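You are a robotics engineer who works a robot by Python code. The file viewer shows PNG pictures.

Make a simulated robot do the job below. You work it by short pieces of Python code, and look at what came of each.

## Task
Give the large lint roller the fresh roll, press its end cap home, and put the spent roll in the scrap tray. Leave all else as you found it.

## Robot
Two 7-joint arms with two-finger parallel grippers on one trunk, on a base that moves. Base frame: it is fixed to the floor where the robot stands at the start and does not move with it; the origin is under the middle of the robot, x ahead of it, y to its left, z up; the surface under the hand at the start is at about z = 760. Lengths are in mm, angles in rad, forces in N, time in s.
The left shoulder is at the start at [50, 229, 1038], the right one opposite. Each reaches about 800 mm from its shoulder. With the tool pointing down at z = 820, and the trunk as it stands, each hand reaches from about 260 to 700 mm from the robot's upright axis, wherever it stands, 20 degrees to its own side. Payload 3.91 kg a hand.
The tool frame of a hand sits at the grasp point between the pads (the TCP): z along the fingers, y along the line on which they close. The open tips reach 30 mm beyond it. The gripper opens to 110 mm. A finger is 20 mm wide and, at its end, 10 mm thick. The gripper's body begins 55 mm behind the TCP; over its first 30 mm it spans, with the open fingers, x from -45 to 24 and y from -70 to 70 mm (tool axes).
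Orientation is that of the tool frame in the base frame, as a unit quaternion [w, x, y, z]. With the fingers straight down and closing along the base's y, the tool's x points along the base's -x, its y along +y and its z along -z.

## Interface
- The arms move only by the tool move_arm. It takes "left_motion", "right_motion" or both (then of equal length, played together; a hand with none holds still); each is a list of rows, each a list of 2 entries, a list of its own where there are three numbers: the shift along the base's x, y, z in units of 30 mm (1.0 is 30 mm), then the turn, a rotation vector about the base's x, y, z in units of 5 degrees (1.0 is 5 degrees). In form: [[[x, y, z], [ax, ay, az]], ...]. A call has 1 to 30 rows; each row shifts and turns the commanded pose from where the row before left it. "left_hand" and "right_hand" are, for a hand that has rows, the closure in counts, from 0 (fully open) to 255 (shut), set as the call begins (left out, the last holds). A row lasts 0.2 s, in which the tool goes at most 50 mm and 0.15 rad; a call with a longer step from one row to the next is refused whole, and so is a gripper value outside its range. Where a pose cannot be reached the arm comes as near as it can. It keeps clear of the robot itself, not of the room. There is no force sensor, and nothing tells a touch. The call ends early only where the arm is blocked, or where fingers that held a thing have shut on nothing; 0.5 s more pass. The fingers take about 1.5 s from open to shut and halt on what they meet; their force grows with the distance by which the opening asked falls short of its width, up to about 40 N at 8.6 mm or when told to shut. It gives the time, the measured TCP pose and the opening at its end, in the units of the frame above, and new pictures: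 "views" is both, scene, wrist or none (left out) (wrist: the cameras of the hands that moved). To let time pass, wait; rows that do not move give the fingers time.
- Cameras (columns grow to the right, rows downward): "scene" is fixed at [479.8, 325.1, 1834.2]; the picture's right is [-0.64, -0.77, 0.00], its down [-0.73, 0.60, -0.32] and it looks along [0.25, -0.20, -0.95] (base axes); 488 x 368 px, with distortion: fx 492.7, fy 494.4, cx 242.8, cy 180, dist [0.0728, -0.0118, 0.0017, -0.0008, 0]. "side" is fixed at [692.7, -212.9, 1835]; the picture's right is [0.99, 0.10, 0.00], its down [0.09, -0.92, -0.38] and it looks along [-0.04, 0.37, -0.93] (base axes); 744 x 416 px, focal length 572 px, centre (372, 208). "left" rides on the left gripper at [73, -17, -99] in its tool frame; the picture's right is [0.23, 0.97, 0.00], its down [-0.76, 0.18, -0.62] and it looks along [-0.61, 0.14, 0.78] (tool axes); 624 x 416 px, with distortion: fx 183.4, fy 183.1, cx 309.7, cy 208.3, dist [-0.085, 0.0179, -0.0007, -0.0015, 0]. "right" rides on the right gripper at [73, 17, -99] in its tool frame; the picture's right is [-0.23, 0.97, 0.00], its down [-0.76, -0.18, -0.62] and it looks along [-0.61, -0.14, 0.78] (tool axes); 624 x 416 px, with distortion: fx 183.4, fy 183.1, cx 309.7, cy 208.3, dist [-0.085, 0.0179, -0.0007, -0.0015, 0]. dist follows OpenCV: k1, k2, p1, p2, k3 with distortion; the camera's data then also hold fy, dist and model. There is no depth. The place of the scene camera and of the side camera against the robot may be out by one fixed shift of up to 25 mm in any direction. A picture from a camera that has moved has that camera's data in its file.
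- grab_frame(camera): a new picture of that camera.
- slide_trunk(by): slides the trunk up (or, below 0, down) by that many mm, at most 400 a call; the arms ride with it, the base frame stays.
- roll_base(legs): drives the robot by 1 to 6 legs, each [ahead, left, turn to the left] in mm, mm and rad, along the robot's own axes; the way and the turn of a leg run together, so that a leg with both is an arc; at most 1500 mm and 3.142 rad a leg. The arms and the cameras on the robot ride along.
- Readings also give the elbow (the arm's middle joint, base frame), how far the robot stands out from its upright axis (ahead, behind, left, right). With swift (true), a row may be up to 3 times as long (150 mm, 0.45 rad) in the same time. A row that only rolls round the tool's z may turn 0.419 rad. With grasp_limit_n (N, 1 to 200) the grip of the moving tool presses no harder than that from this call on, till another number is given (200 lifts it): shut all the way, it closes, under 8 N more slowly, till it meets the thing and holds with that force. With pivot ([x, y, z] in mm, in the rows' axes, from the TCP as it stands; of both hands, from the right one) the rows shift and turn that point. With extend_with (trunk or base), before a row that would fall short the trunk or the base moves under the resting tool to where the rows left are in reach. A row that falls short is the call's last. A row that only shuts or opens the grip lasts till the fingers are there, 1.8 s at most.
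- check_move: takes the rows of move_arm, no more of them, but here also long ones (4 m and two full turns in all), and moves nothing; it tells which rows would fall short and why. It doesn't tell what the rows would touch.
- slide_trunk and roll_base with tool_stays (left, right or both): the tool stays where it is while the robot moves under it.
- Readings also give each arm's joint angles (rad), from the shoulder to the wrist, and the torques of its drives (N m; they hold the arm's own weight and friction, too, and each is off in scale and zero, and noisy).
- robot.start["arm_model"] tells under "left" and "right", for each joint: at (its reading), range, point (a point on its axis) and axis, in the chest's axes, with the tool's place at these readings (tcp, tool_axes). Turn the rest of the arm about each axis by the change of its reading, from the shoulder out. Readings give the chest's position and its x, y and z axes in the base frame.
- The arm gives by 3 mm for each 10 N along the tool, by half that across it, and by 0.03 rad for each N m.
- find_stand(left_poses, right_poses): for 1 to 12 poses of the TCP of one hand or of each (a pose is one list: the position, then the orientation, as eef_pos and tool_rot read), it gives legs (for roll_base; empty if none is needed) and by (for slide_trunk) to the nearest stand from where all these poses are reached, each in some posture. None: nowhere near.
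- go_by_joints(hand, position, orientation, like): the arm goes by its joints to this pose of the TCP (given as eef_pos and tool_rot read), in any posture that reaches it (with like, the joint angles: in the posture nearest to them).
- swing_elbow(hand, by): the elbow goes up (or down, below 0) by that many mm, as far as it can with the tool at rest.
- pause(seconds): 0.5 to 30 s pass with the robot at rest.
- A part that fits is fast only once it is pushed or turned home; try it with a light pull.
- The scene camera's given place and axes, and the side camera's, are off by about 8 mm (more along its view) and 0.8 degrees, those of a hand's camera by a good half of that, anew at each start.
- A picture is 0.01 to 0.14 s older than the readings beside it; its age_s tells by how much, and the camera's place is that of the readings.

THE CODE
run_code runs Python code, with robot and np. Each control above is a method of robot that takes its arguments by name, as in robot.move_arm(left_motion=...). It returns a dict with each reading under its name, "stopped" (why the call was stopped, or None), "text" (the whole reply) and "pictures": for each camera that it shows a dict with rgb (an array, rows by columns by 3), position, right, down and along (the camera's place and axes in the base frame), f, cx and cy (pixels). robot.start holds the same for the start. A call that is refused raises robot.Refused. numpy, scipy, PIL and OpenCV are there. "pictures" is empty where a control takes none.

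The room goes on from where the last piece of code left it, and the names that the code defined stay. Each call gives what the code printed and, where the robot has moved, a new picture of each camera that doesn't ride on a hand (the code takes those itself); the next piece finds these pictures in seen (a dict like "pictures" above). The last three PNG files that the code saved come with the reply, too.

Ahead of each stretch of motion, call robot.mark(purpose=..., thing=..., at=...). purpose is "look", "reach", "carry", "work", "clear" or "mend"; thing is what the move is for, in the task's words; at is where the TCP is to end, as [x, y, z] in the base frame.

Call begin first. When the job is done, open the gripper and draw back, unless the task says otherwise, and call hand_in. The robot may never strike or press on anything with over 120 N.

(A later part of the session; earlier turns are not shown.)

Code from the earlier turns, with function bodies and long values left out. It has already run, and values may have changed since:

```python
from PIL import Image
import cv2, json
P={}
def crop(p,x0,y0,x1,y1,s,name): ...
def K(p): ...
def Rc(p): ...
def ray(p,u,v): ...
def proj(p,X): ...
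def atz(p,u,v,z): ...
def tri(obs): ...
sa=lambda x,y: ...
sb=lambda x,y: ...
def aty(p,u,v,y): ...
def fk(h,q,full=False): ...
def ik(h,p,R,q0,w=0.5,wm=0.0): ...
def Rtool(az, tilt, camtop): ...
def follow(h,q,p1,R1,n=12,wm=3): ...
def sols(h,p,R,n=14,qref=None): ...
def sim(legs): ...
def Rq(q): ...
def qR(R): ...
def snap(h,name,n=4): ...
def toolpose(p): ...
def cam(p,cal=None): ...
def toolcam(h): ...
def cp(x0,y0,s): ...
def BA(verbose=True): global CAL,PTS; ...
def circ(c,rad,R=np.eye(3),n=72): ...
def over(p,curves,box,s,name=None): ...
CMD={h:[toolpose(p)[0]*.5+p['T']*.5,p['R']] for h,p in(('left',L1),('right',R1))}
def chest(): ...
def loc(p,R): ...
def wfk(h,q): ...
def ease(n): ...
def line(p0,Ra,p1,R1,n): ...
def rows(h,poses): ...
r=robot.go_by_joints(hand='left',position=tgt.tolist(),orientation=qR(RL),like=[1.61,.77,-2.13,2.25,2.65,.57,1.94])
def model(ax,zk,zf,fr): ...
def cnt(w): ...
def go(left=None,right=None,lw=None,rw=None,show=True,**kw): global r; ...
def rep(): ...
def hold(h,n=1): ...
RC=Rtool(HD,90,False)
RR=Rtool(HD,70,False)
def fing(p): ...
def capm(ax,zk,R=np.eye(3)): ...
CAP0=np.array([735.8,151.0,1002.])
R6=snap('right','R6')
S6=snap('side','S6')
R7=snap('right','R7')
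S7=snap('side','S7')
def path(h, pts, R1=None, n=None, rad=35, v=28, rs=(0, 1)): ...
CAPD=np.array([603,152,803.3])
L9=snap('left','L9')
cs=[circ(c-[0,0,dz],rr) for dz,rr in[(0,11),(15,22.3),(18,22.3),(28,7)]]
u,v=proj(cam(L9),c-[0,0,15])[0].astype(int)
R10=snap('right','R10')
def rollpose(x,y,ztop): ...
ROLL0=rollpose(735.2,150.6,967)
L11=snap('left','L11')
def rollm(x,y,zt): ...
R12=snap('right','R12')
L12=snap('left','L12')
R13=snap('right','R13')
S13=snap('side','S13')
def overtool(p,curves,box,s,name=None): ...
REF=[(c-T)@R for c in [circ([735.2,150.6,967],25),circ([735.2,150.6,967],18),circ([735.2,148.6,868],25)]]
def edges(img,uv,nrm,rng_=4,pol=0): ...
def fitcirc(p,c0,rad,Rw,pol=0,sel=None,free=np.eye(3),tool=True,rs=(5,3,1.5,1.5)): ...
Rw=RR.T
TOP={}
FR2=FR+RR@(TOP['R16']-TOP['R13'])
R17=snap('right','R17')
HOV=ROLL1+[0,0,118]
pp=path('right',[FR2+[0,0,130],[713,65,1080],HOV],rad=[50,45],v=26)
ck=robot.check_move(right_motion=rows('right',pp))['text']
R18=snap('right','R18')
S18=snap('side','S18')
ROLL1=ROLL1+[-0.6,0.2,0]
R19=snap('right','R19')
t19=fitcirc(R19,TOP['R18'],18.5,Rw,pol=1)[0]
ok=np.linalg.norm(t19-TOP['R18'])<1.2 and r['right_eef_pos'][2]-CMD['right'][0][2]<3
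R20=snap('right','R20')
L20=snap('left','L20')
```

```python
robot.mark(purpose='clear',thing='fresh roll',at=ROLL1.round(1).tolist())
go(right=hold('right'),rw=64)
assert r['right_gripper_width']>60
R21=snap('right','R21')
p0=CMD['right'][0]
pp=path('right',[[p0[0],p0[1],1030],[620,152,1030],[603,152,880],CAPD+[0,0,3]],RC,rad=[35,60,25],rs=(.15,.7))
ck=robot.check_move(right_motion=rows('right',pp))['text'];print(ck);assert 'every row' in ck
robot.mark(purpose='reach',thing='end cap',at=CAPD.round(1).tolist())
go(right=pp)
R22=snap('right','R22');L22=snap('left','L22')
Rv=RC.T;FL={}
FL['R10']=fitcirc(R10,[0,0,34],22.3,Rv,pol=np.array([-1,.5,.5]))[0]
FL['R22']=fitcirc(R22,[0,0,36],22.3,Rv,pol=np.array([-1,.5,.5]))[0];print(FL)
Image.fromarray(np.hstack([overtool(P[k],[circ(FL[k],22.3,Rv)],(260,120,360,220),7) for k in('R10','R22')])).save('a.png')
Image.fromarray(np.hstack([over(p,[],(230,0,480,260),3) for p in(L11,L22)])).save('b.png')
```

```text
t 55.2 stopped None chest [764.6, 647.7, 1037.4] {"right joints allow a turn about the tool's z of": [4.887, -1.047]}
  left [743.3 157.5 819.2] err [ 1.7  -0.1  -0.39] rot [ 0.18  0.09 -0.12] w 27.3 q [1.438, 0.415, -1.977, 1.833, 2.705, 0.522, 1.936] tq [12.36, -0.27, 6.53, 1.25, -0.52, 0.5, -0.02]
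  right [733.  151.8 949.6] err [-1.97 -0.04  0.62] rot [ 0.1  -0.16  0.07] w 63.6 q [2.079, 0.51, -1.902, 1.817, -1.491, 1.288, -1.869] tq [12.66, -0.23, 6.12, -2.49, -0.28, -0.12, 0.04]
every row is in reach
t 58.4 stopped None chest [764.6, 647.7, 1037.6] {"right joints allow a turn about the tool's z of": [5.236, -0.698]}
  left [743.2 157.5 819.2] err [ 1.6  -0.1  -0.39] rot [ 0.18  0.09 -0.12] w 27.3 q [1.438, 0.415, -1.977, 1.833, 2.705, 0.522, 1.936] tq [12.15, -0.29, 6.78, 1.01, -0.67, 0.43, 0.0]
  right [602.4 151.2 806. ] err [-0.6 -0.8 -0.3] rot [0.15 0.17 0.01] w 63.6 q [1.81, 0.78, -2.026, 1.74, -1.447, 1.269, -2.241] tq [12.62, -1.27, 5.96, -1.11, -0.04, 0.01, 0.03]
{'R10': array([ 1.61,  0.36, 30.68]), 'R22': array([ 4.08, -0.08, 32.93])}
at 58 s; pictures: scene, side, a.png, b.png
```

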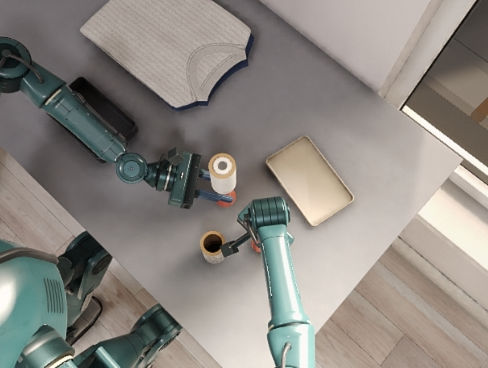

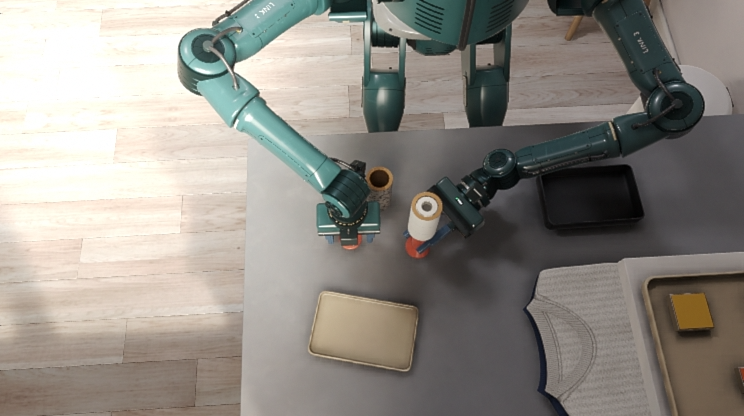

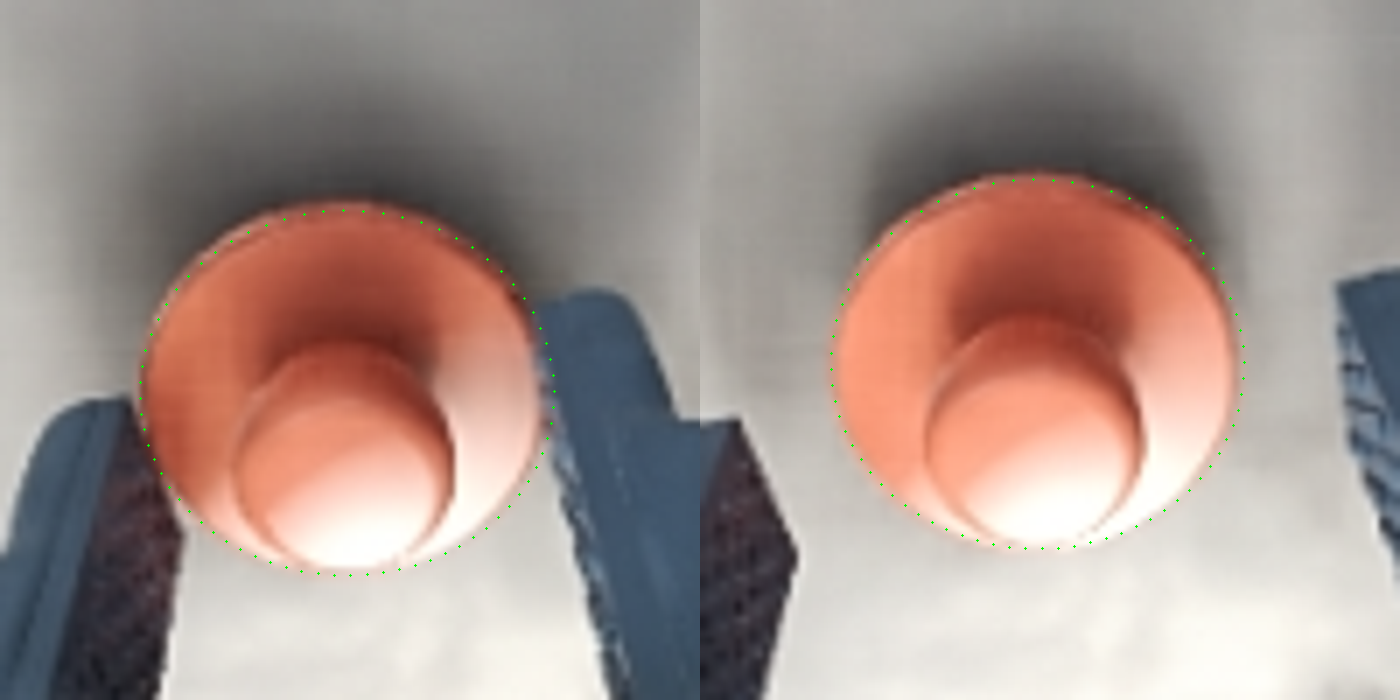

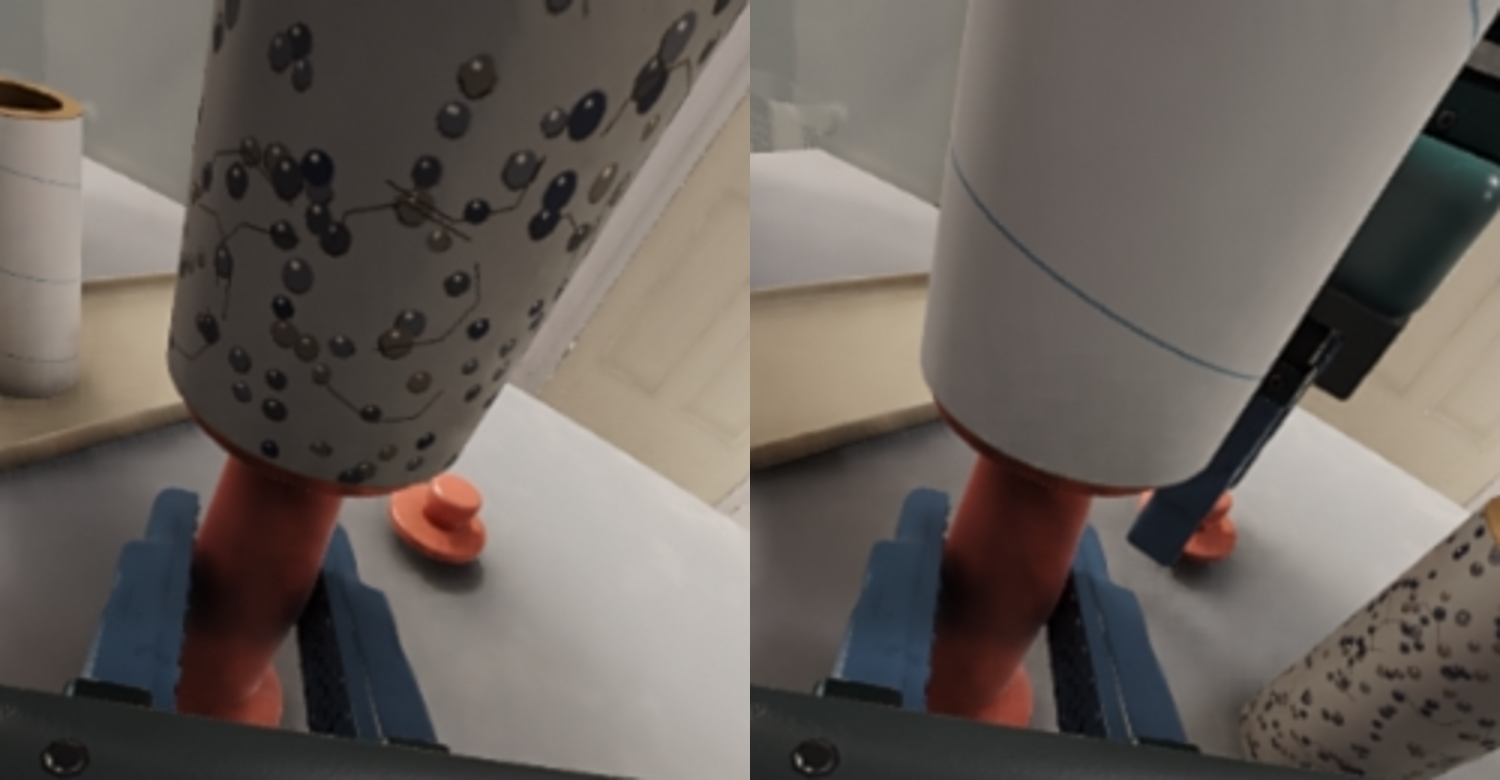

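```python
g=CMD['right'][0]+RC@np.array([2.4,-0.4,0.8])
go(right=[(g,RC)]*5,rw=0,grasp_limit_n=35)
R23=snap('right','R23');L23=snap('left','L23')
Image.fromarray(np.hstack([overtool(P[k],[circ(FL['R10'],22.3,Rv),circ([0.3,0.2,17],11,Rv)],(270,135,350,215),9) for k in('R9','R23')])).save('a.png')
Image.fromarray(np.hstack([over(p,cs,(u-30,v-30,u+30,v+30),11) for p in(L9,L23)])).save('b.png')
```

```text
t 59.7 stopped None chest [764.7, 647.7, 1037.6] {"right joints allow a turn about the tool's z of": [5.236, -0.698]}
  left [743.2 157.5 819.2] err [ 1.6  -0.1  -0.39] rot [ 0.18  0.09 -0.12] w 27.3 q [1.438, 0.415, -1.977, 1.833, 2.705, 0.522, 1.936] tq [12.61, -0.18, 6.59, 1.28, -0.54, 0.51, -0.03]
  right [602.8 154.8 806.2] err [0.5  0.47 0.7 ] rot [0.15 0.17 0.01] w 21.3 q [1.812, 0.789, -2.026, 1.756, -1.45, 1.269, -2.234] tq [12.81, -1.08, 5.75, -0.47, 0.03, 0.02, -0.01]
at 60 s; pictures: scene, side, a.png, b.png
```

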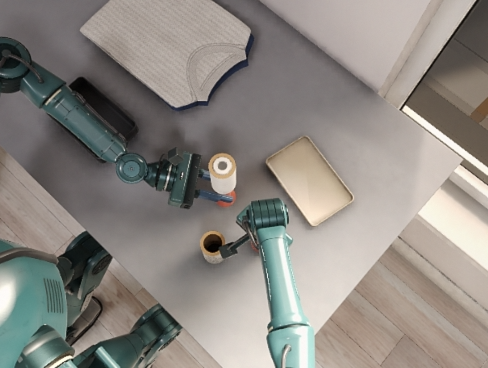

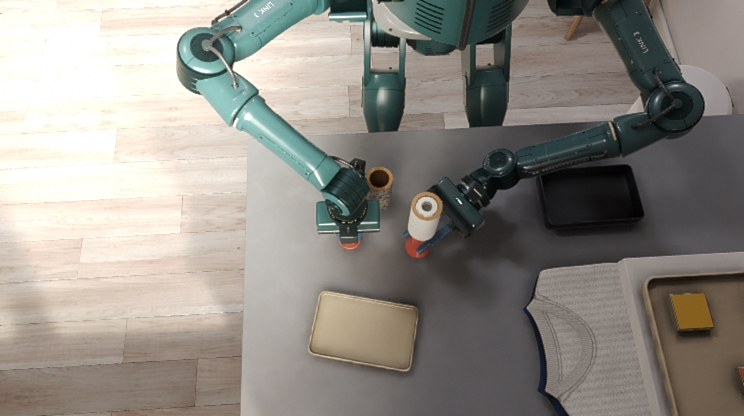

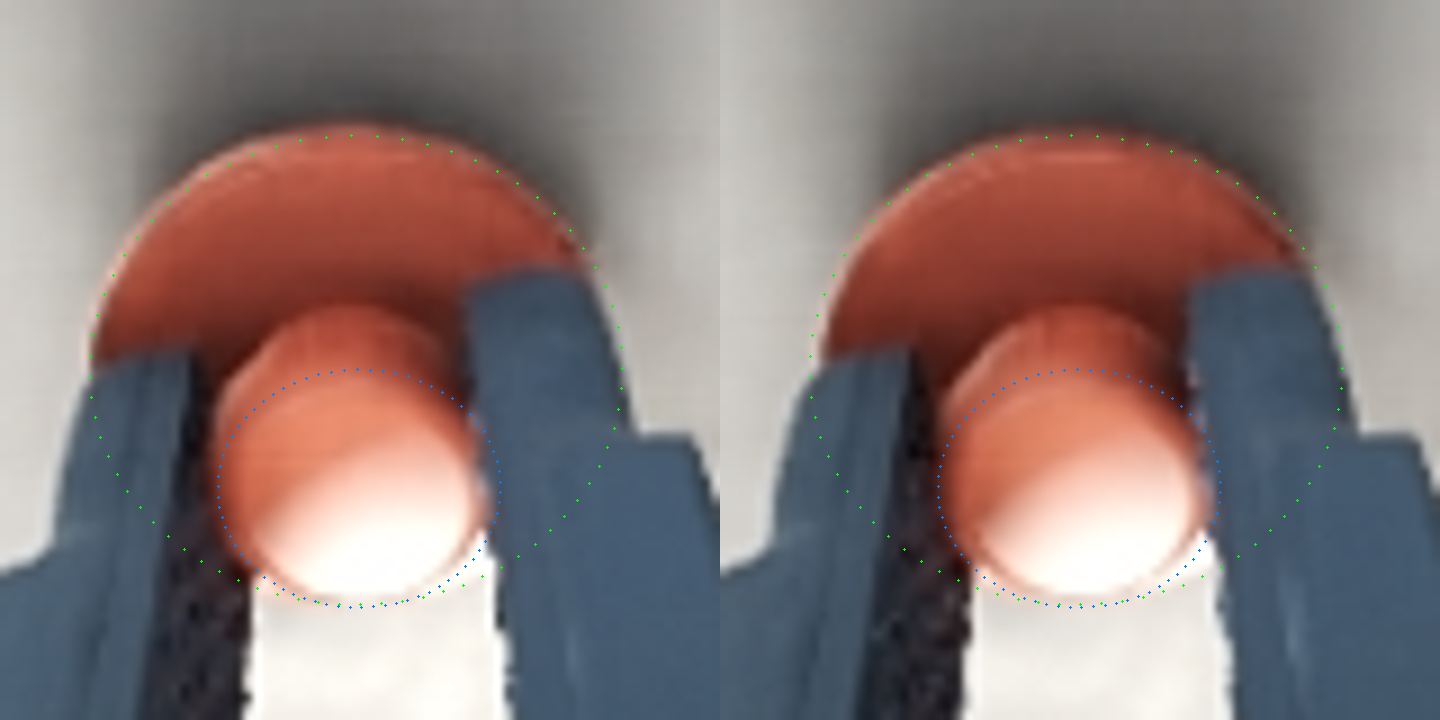

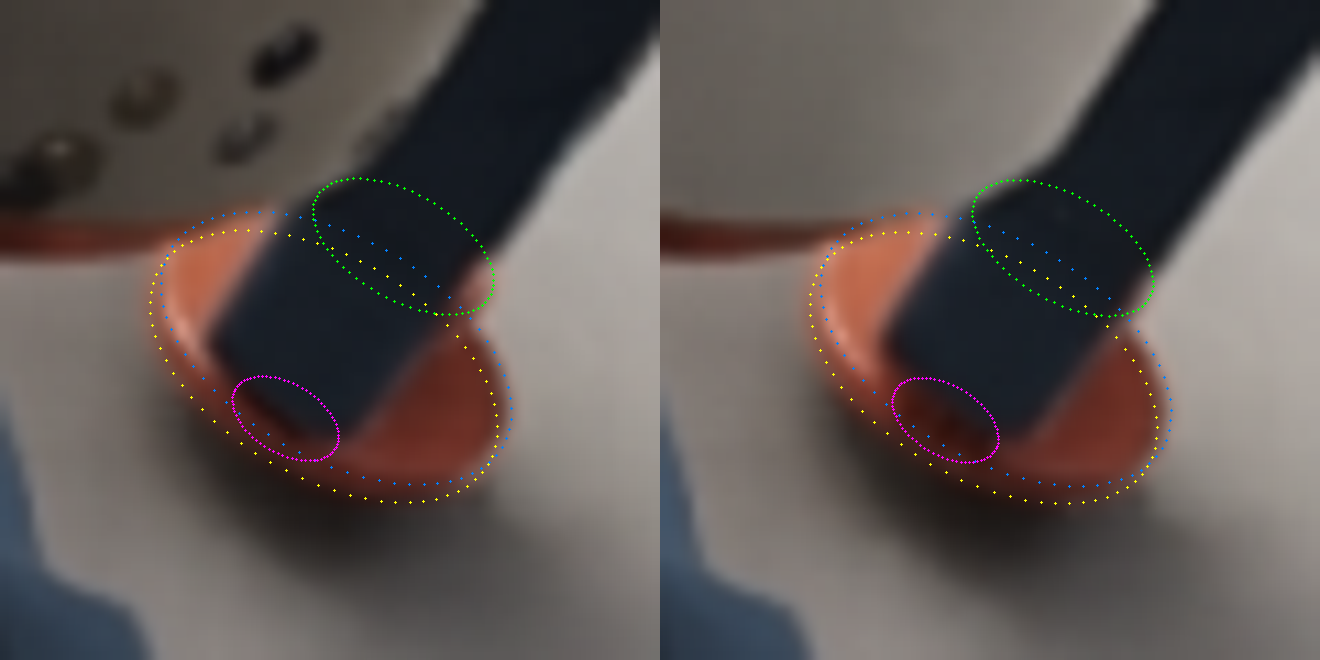

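```python
CAP1=CAP0+RC@np.array([0.9,0,-1.7])
pp=path('right',[[603,153,880],[615,153,1042],CAP1+[0,0,30]],rad=[20,70],v=26)
print(np.array([p for p,_ in pp]))
robot.mark(purpose='carry',thing='end cap',at=CAP1.round(1).tolist())
go(right=pp)
R24=snap('right','R24');L24=snap('left','L24');S24=snap('side','S24')
def spin(h,dx=0,dy=0): return [circ([dx,dy,36+h],rr,Rv) for rr in(25,18.5,16,8.5)]
Image.fromarray(np.hstack([overtool(R6,spin(0.5),(270,115,350,215),7),overtool(R7,spin(45.5),(270,115,350,215),7),overtool(R24,spin(31.5,-.9),(270,115,350,215),7)])).save('a.png')
Image.fromarray(np.hstack([over(p,[],(405,180,455,235),10) for p in(S6,S7,S24)])).save('b.png')
```

```text
[[ 602.41  154.1   818.06]
 [ 602.59  153.77  837.09]
 [ 602.83  153.33  861.42]
 [ 603.81  153.02  889.86]
 [ 606.05  153.    921.18]
 [ 608.5   153.    954.25]
 [ 612.03  152.99  987.79]
 [ 625.6   152.89 1017.69]
 [ 651.72  152.66 1034.28]
 [ 679.88  152.4  1037.4 ]
 [ 704.16  152.18 1035.87]
 [ 723.15  152.01 1034.56]
 [ 735.68  151.89 1033.7 ]]
t 62.8 stopped None chest [764.6, 647.7, 1037.7] {"right joints allow a turn about the tool's z of": [5.585, -0.873]}
  left [743.2 157.5 819.2] err [ 1.6  -0.1  -0.39] rot [0.14 0.15 0.06] w 27.3 q [1.438, 0.415, -1.977, 1.833, 2.705, 0.522, 1.936] tq [12.55, 0.23, 6.46, 1.55, -0.6, 0.47, -0.02]
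  right [ 735.9  150.2 1032.7] err [ 0.22 -1.69 -1.  ] rot [0.14 0.33 0.01] w 21.0 q [2.122, 0.377, -1.806, 1.381, -1.068, 1.656, -2.18] tq [14.28, 0.47, 5.72, -2.17, -0.02, -0.01, 0.07]
at 63 s; pictures: scene, side, a.png, b.png
```

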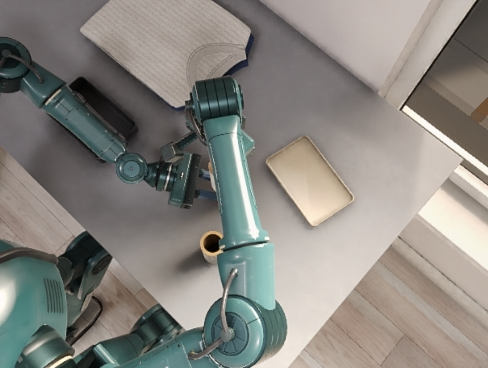

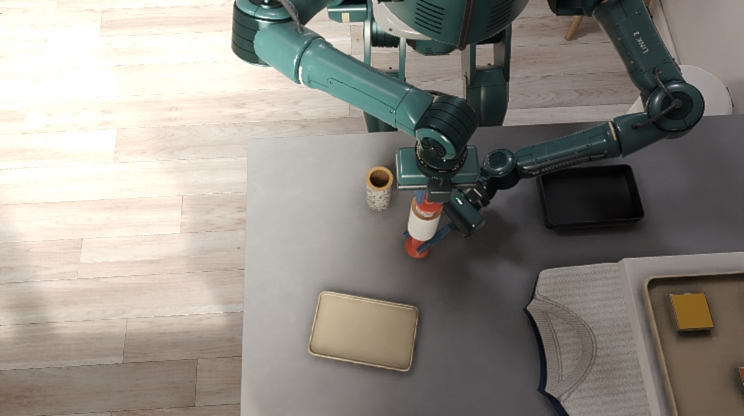

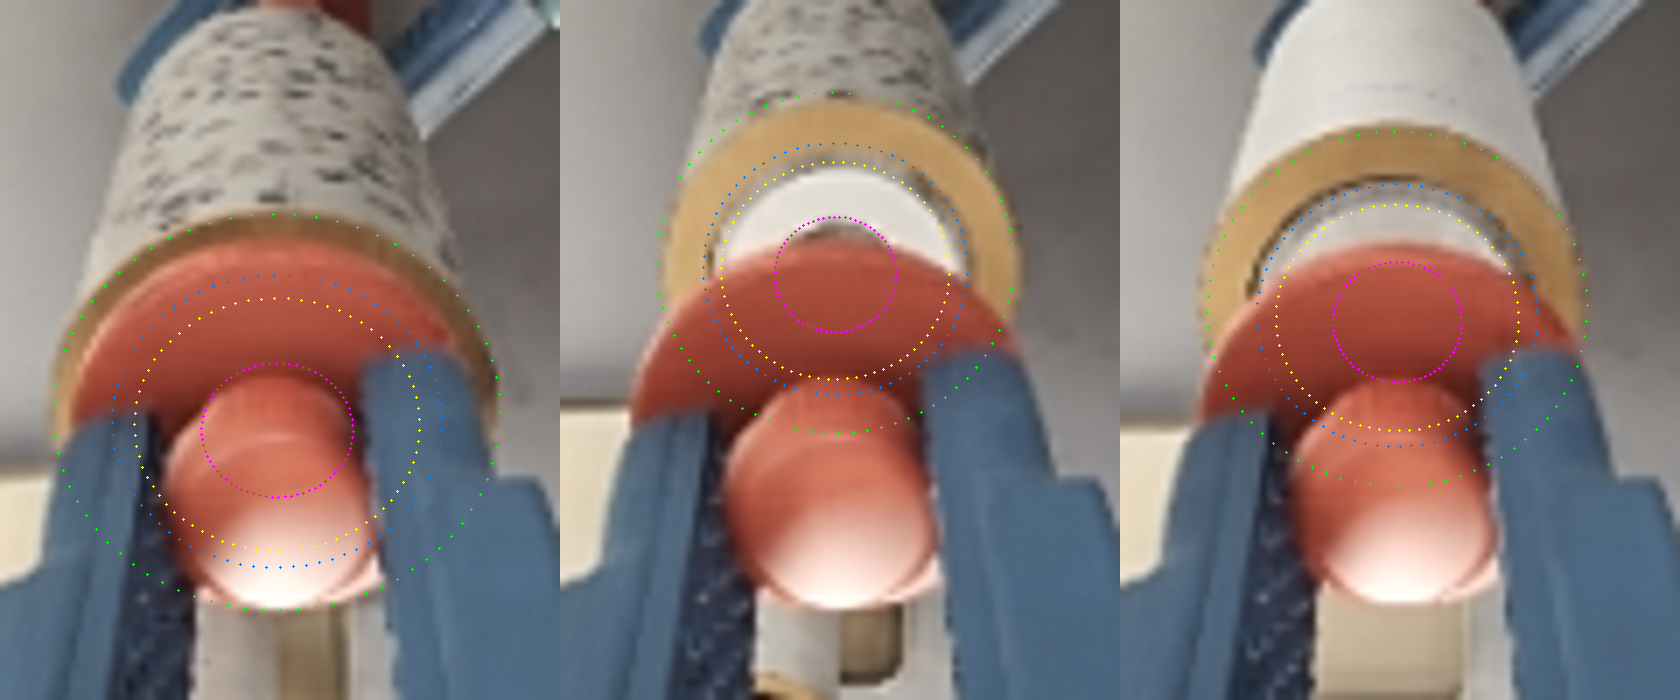

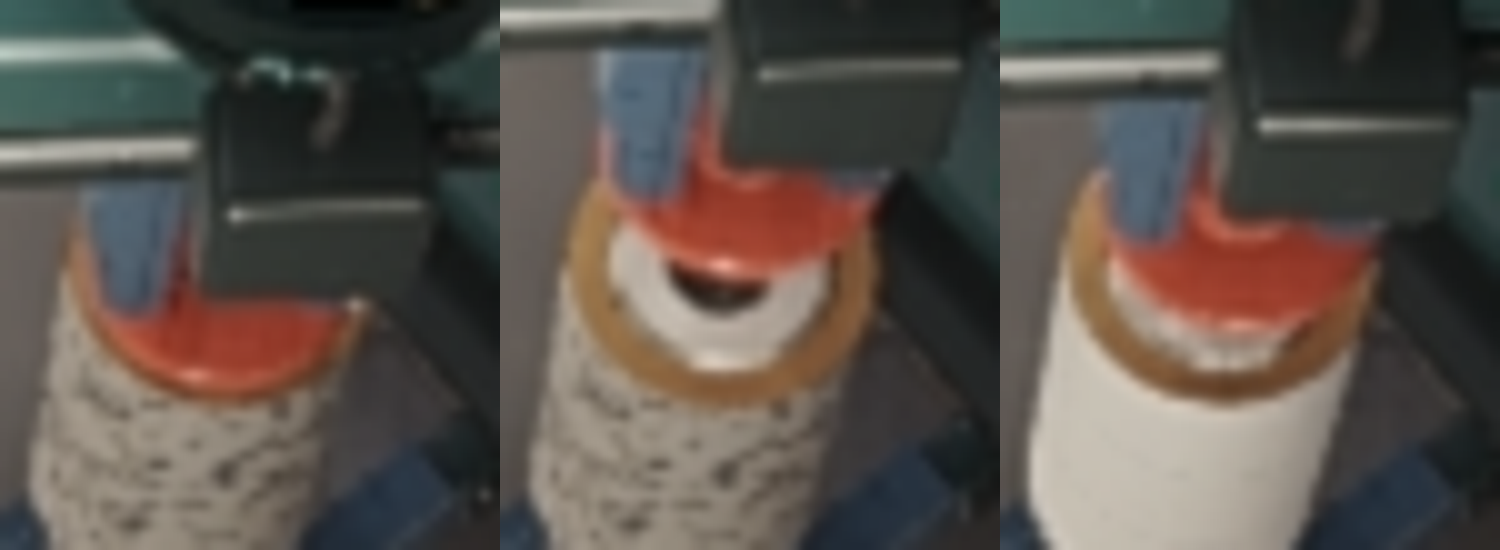

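```python
cm=[circ([0.6,0,35],22.3,Rv),circ([0.3,0.,17],11,Rv)]
Image.fromarray(np.hstack([overtool(P[k],cm,(275,140,345,210),8) for k in('R7','R23','R24')])).save('a.png')
def red(p):
    a=p['rgb'].astype(float);return (a[...,0]-a[...,1])/(a.sum(2)+30)
for k in('R6','R7','R8','R9','R23','R24'):
    a=red(P[k]);out=[]
    for row in(156,162,168):
        x=np.arange(275,345,.05);v=np.interp(x,np.arange(624),a[row]);i=np.where(v>.15)[0];out+=[x[i[0]],x[i[-1]]]
    y=np.arange(140,170,.05);v=np.interp(y,np.arange(416),a[:,307:312].mean(1));out.append(y[np.where(v>.15)[0][0]])
    print(k,np.array(out))
overtool(R24,spin(30.5,-.9),(270,120,350,180),14,'b.png');
```

```text
R6 [290.15 330.35 284.7  335.   281.15 320.95 147.65]
R7 [290.05 328.8  284.85 333.6  281.4  320.7  148.95]
R8 [290.85 327.5  284.9  333.15 281.6  320.75 149.7 ]
R9 [290.2  328.2  284.8  333.55 281.55 320.65 148.65]
R23 [291.15 328.25 285.5  333.25 282.55 321.05 149.1 ]
R24 [291.55 329.15 285.75 333.85 282.5  320.65 149.7 ]
at 63 s; pictures: a.png, b.png
```

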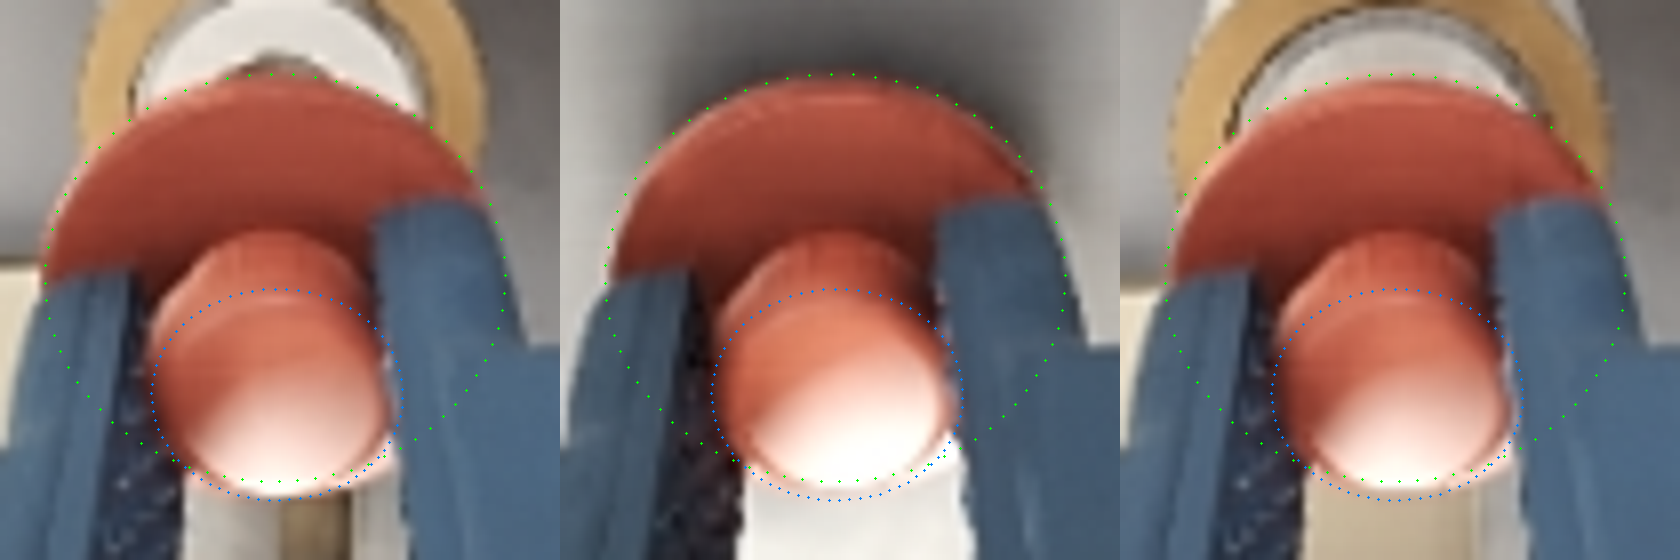

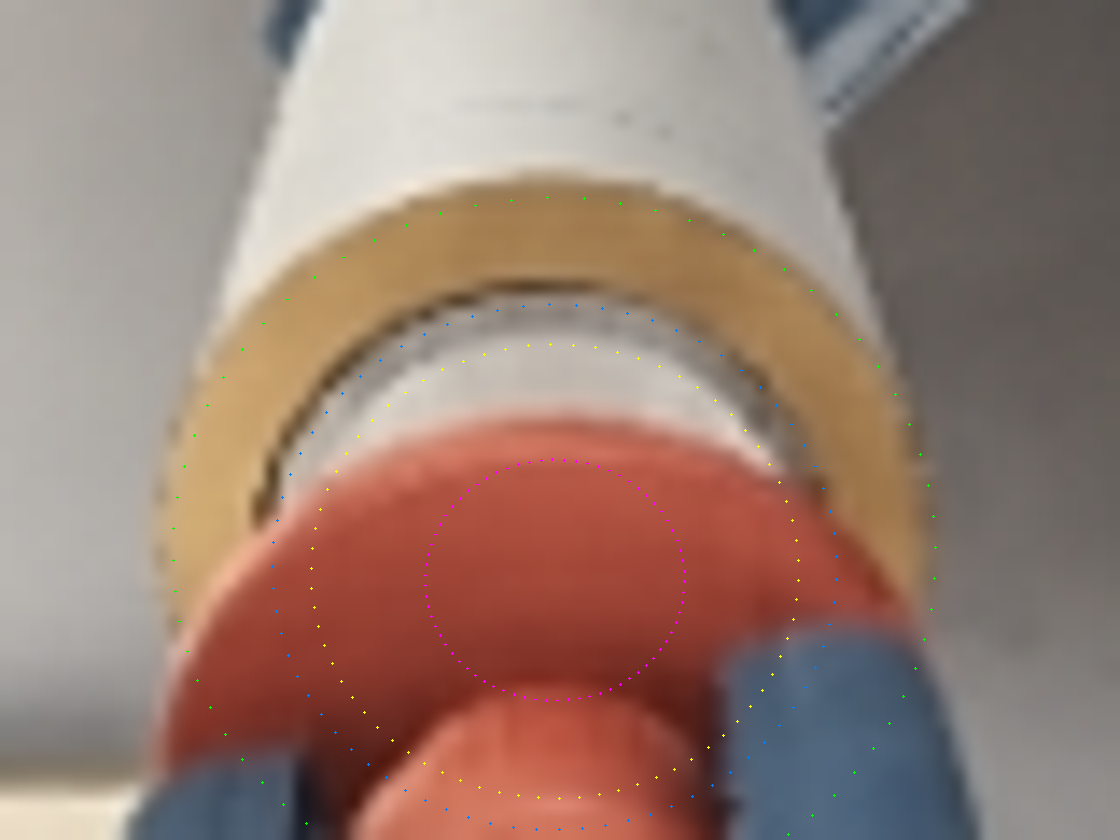

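```python
CAP1=CAP1+RC@np.array([0.8,-0.8,0])
robot.mark(purpose='carry',thing='end cap',at=CAP1.round(1).tolist())
go(right=[(CAP1+[0,0,z],RC) for z in(25,19,14,10,7,4,2)])
R25=snap('right','R25');L25=snap('left','L25');S25=snap('side','S25');print(toolpose(R25)[0])
Image.fromarray(np.hstack([overtool(P[k],spin(0.5)[:1]+cm,(255,105,385,215),6) for k in('R6','R25')])).save('a.png')
Image.fromarray(np.hstack([over(p,[],(405,180,455,235),10) for p in(S6,S25)])).save('b.png')
```

```text
t 64.3 stopped None chest [764.7, 647.7, 1037.7] {"right joints allow a turn about the tool's z of": [5.411, -0.873]}
  left [743.2 157.6 819.2] err [ 1.6  -0.   -0.39] rot [ 0.1   0.06 -0.06] w 27.3 q [1.438, 0.415, -1.977, 1.833, 2.705, 0.524, 1.936] tq [12.69, 0.02, 6.56, 1.21, -0.49, 0.43, 0.02]
  right [ 734.9  152.9 1006.6] err [0.11 0.32 0.9 ] rot [0.15 0.17 0.01] w 21.0 q [2.086, 0.398, -1.819, 1.44, -1.101, 1.606, -2.154] tq [13.21, 0.48, 5.19, -2.37, -0.05, -0.01, 0.05]
[ 734.9   151.67 1006.71]
at 64 s; pictures: scene, side, a.png, b.png
```

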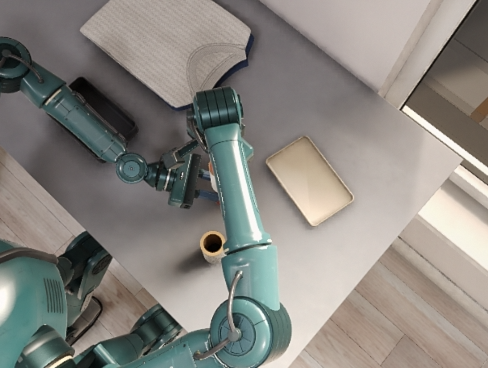

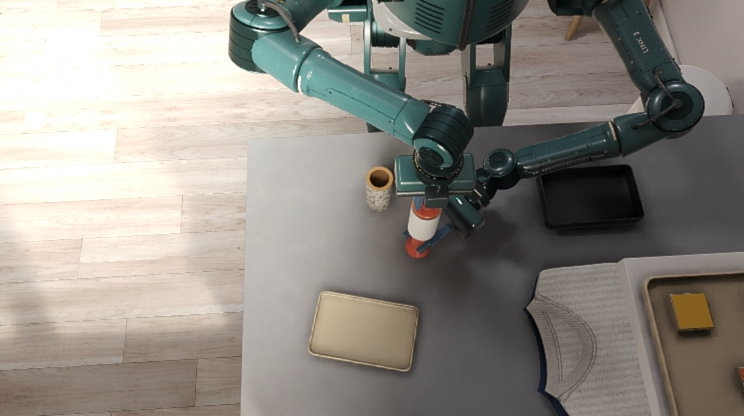

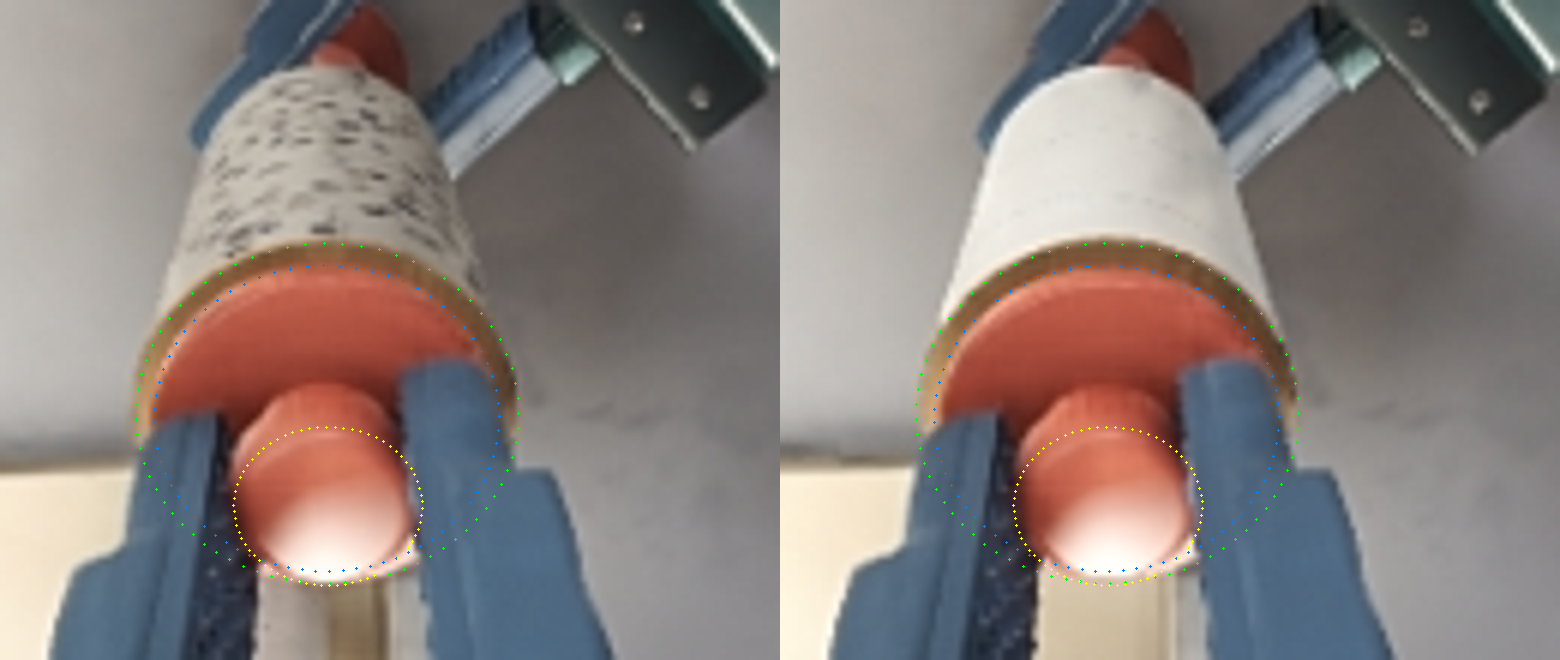

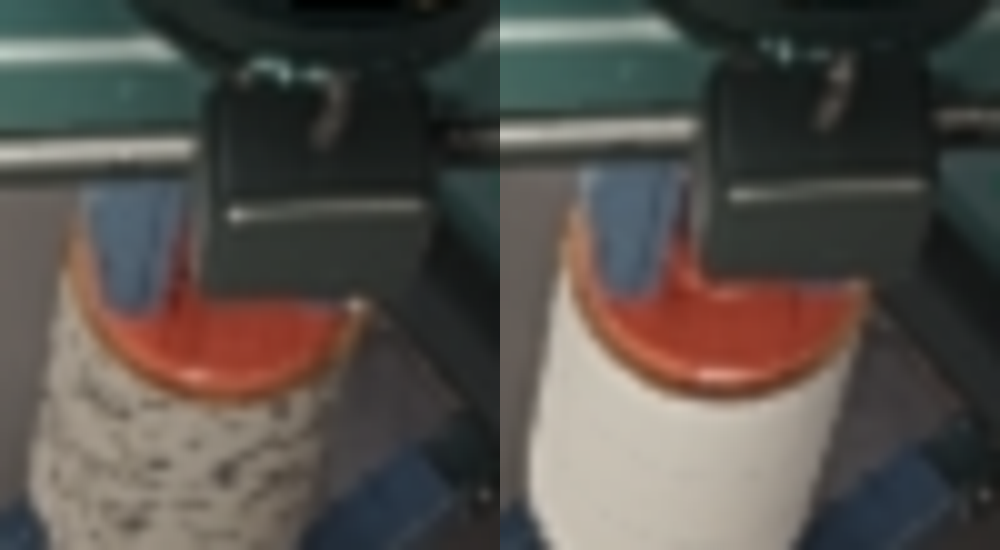

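```python
robot.mark(purpose='work',thing='end cap',at=CAP1.round(1).tolist())
go(right=[(CAP1+[0,-0.4,z],RC) for z in(-0.5,-3,-5.5,-8,-8)])
R26=snap('right','R26');L26=snap('left','L26');S26=snap('side','S26');print(toolpose(R26)[0])
Image.fromarray(np.hstack([overtool(P[k],spin(0.5)[:1]+cm,(255,105,385,215),6) for k in('R6','R26')])).save('a.png')
Image.fromarray(np.hstack([over(p,[],(405,180,455,235),10) for p in(S6,S25,S26)])).save('b.png')
Image.fromarray(np.hstack([over(p,[],(230,0,480,260),3) for p in(L25,L26)])).save('c.png')
```

```text
t 65.7 stopped None chest [764.2, 646.4, 1037.9] {"right joints allow a turn about the tool's z of": [5.411, -0.873]}
  left [743.  157.6 819.1] err [ 1.4  -0.   -0.49] rot [ 0.07 -0.05 -0.12] w 27.3 q [1.44, 0.414, -1.979, 1.829, 2.707, 0.522, 1.934] tq [12.47, 0.15, 7.16, 1.98, -0.79, 0.4, 0.04]
  right [ 734.8  152.1 1004.4] err [ 0.01 -0.08  8.7 ] rot [-0.15 -0.17  0.01] w 21.1 q [2.08, 0.405, -1.817, 1.445, -1.107, 1.597, -2.154] tq [6.55, -0.27, 1.61, -0.8, -0.06, -0.09, 0.01]
[ 734.72  151.45 1004.66]
at 66 s; pictures: scene, side, a.png, b.png, c.png
```

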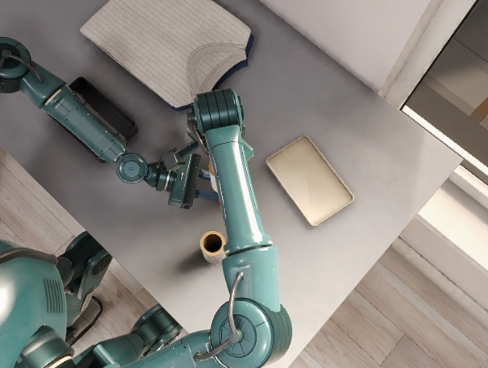

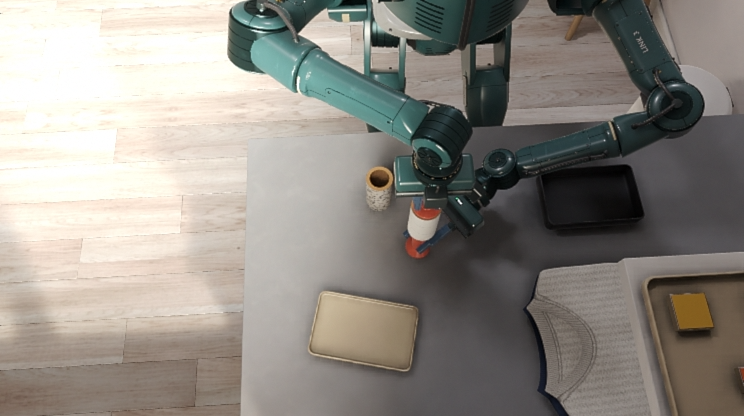

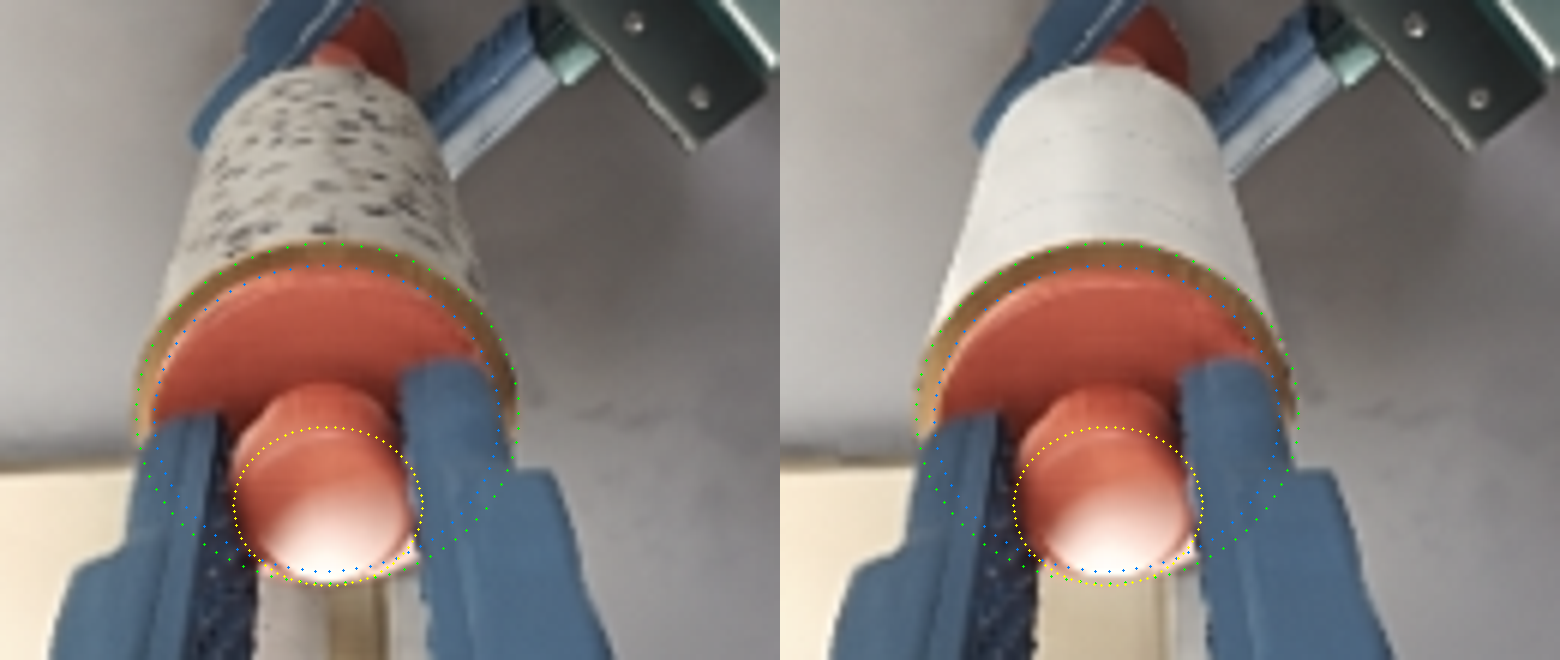

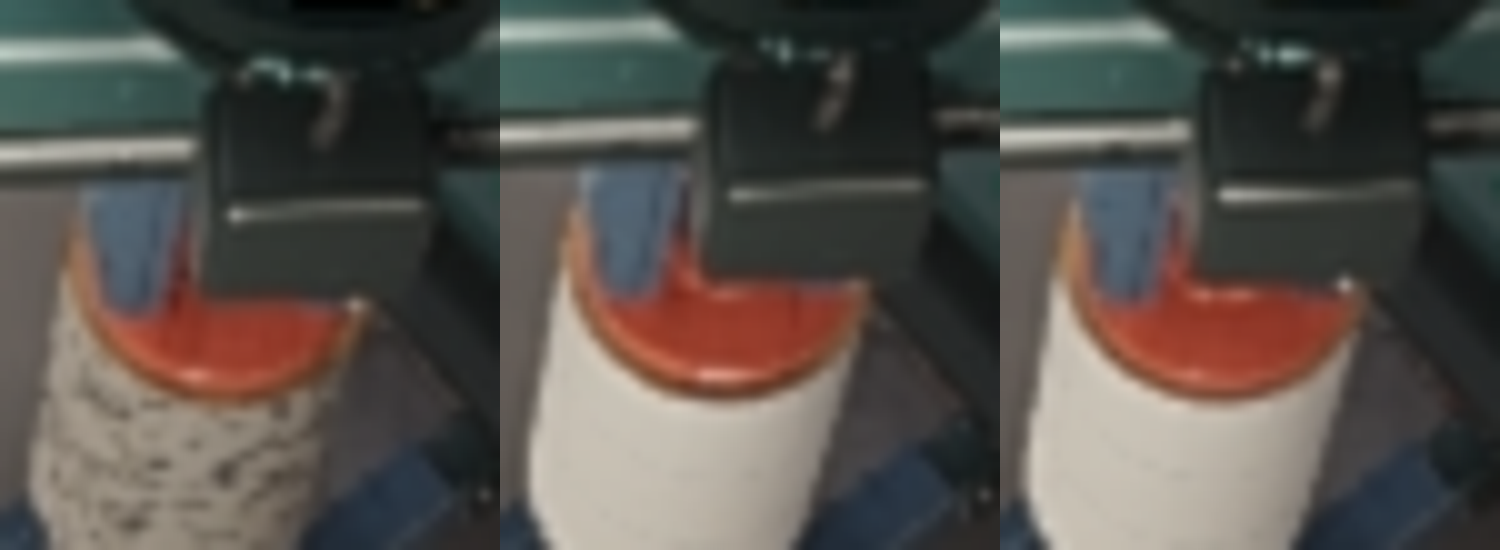

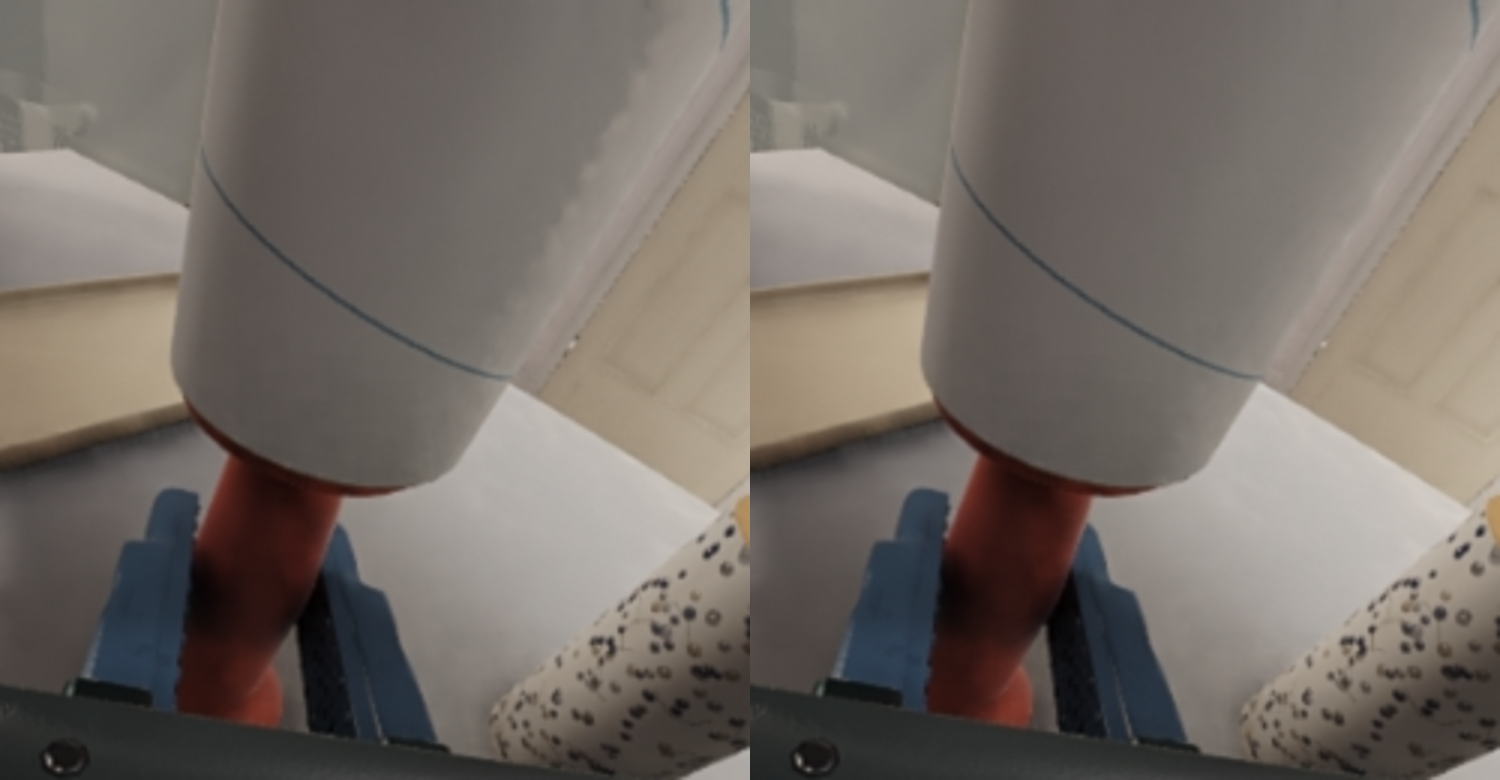

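```python
robot.mark(purpose='work',thing='end cap',at=(CAP1+[0,0,3]).round(1).tolist())
go(right=[(CAP1+[0,-0.4,z],RC) for z in(-4,0,1.8,3)])
R27=snap('right','R27');L27=snap('left','L27');S27=snap('side','S27');print(toolpose(R27)[0],toolpose(L27)[0],toolpose(L25)[0])
def flow(a,b,box):
    x0,y0,x1,y1=box;f=lambda p:cv2.cvtColor(p['rgb'],cv2.COLOR_RGB2GRAY)[y0:y1,x0:x1].astype(np.float32)
    W=np.eye(2,3,dtype=np.float32);cc,W=cv2.findTransformECC(f(a),f(b),W,cv2.MOTION_TRANSLATION,(3,100,1e-6),None,3);return W[:,2]
for nm,b in(('press',L26),('pull',L27)): print(nm,'tray',flow(L25,b,(175,85,280,165)),'spent',flow(L25,b,(430,180,520,245)),'collar',flow(L25,b,(285,125,380,180)))
for nm,b in(('press',R26),('pull',R27)): print(nm,'rolltop',flow(R25,b,(292,136,328,149)),'leftgrip',flow(R25,b,(345,100,390,135)),'knob',flow(R25,b,(290,165,328,205)))
Image.fromarray(np.hstack([overtool(P[k],spin(0.5)[:1]+cm,(275,130,345,210),8) for k in('R25','R26','R27')])).save('a.png')
```

```text
t 66.8 stopped None chest [763.9, 647.0, 1039.2] {"right joints allow a turn about the tool's z of": [5.411, -0.873]}
  left [741.5 157.2 819.8] err [-0.1  -0.4   0.21] rot [ 0.04 -0.24 -0.06] w 27.3 q [1.445, 0.412, -1.981, 1.834, 2.712, 0.525, 1.93] tq [11.94, 0.34, 5.51, 0.64, -0.24, 0.57, 0.12]
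  right [ 734.9  151.2 1005.4] err [ 0.11 -0.98 -1.3 ] rot [ 0.1  -0.24  0.08] w 20.9 q [2.08, 0.408, -1.813, 1.445, -1.105, 1.602, -2.152] tq [14.99, 0.61, 6.42, -2.41, 0.05, 0.28, -0.09]
[ 734.6   151.35 1005.19] [742.52 156.46 819.42] [741.85 155.74 819.36]
press tray [-0.09 -0.13] spent [ 0.28 -0.05] collar [-0.   -0.13]
pull tray [-0.    0.75] spent [-0.84  0.68] collar [ 0.05 -0.1 ]
press rolltop [-0.97  1.  ] leftgrip [-0.27 -0.58] knob [-0.05 -0.01]
pull rolltop [-0.51  0.5 ] leftgrip [-0.14  0.03] knob [-0.04  0.02]
at 67 s; pictures: scene, side, a.png
```

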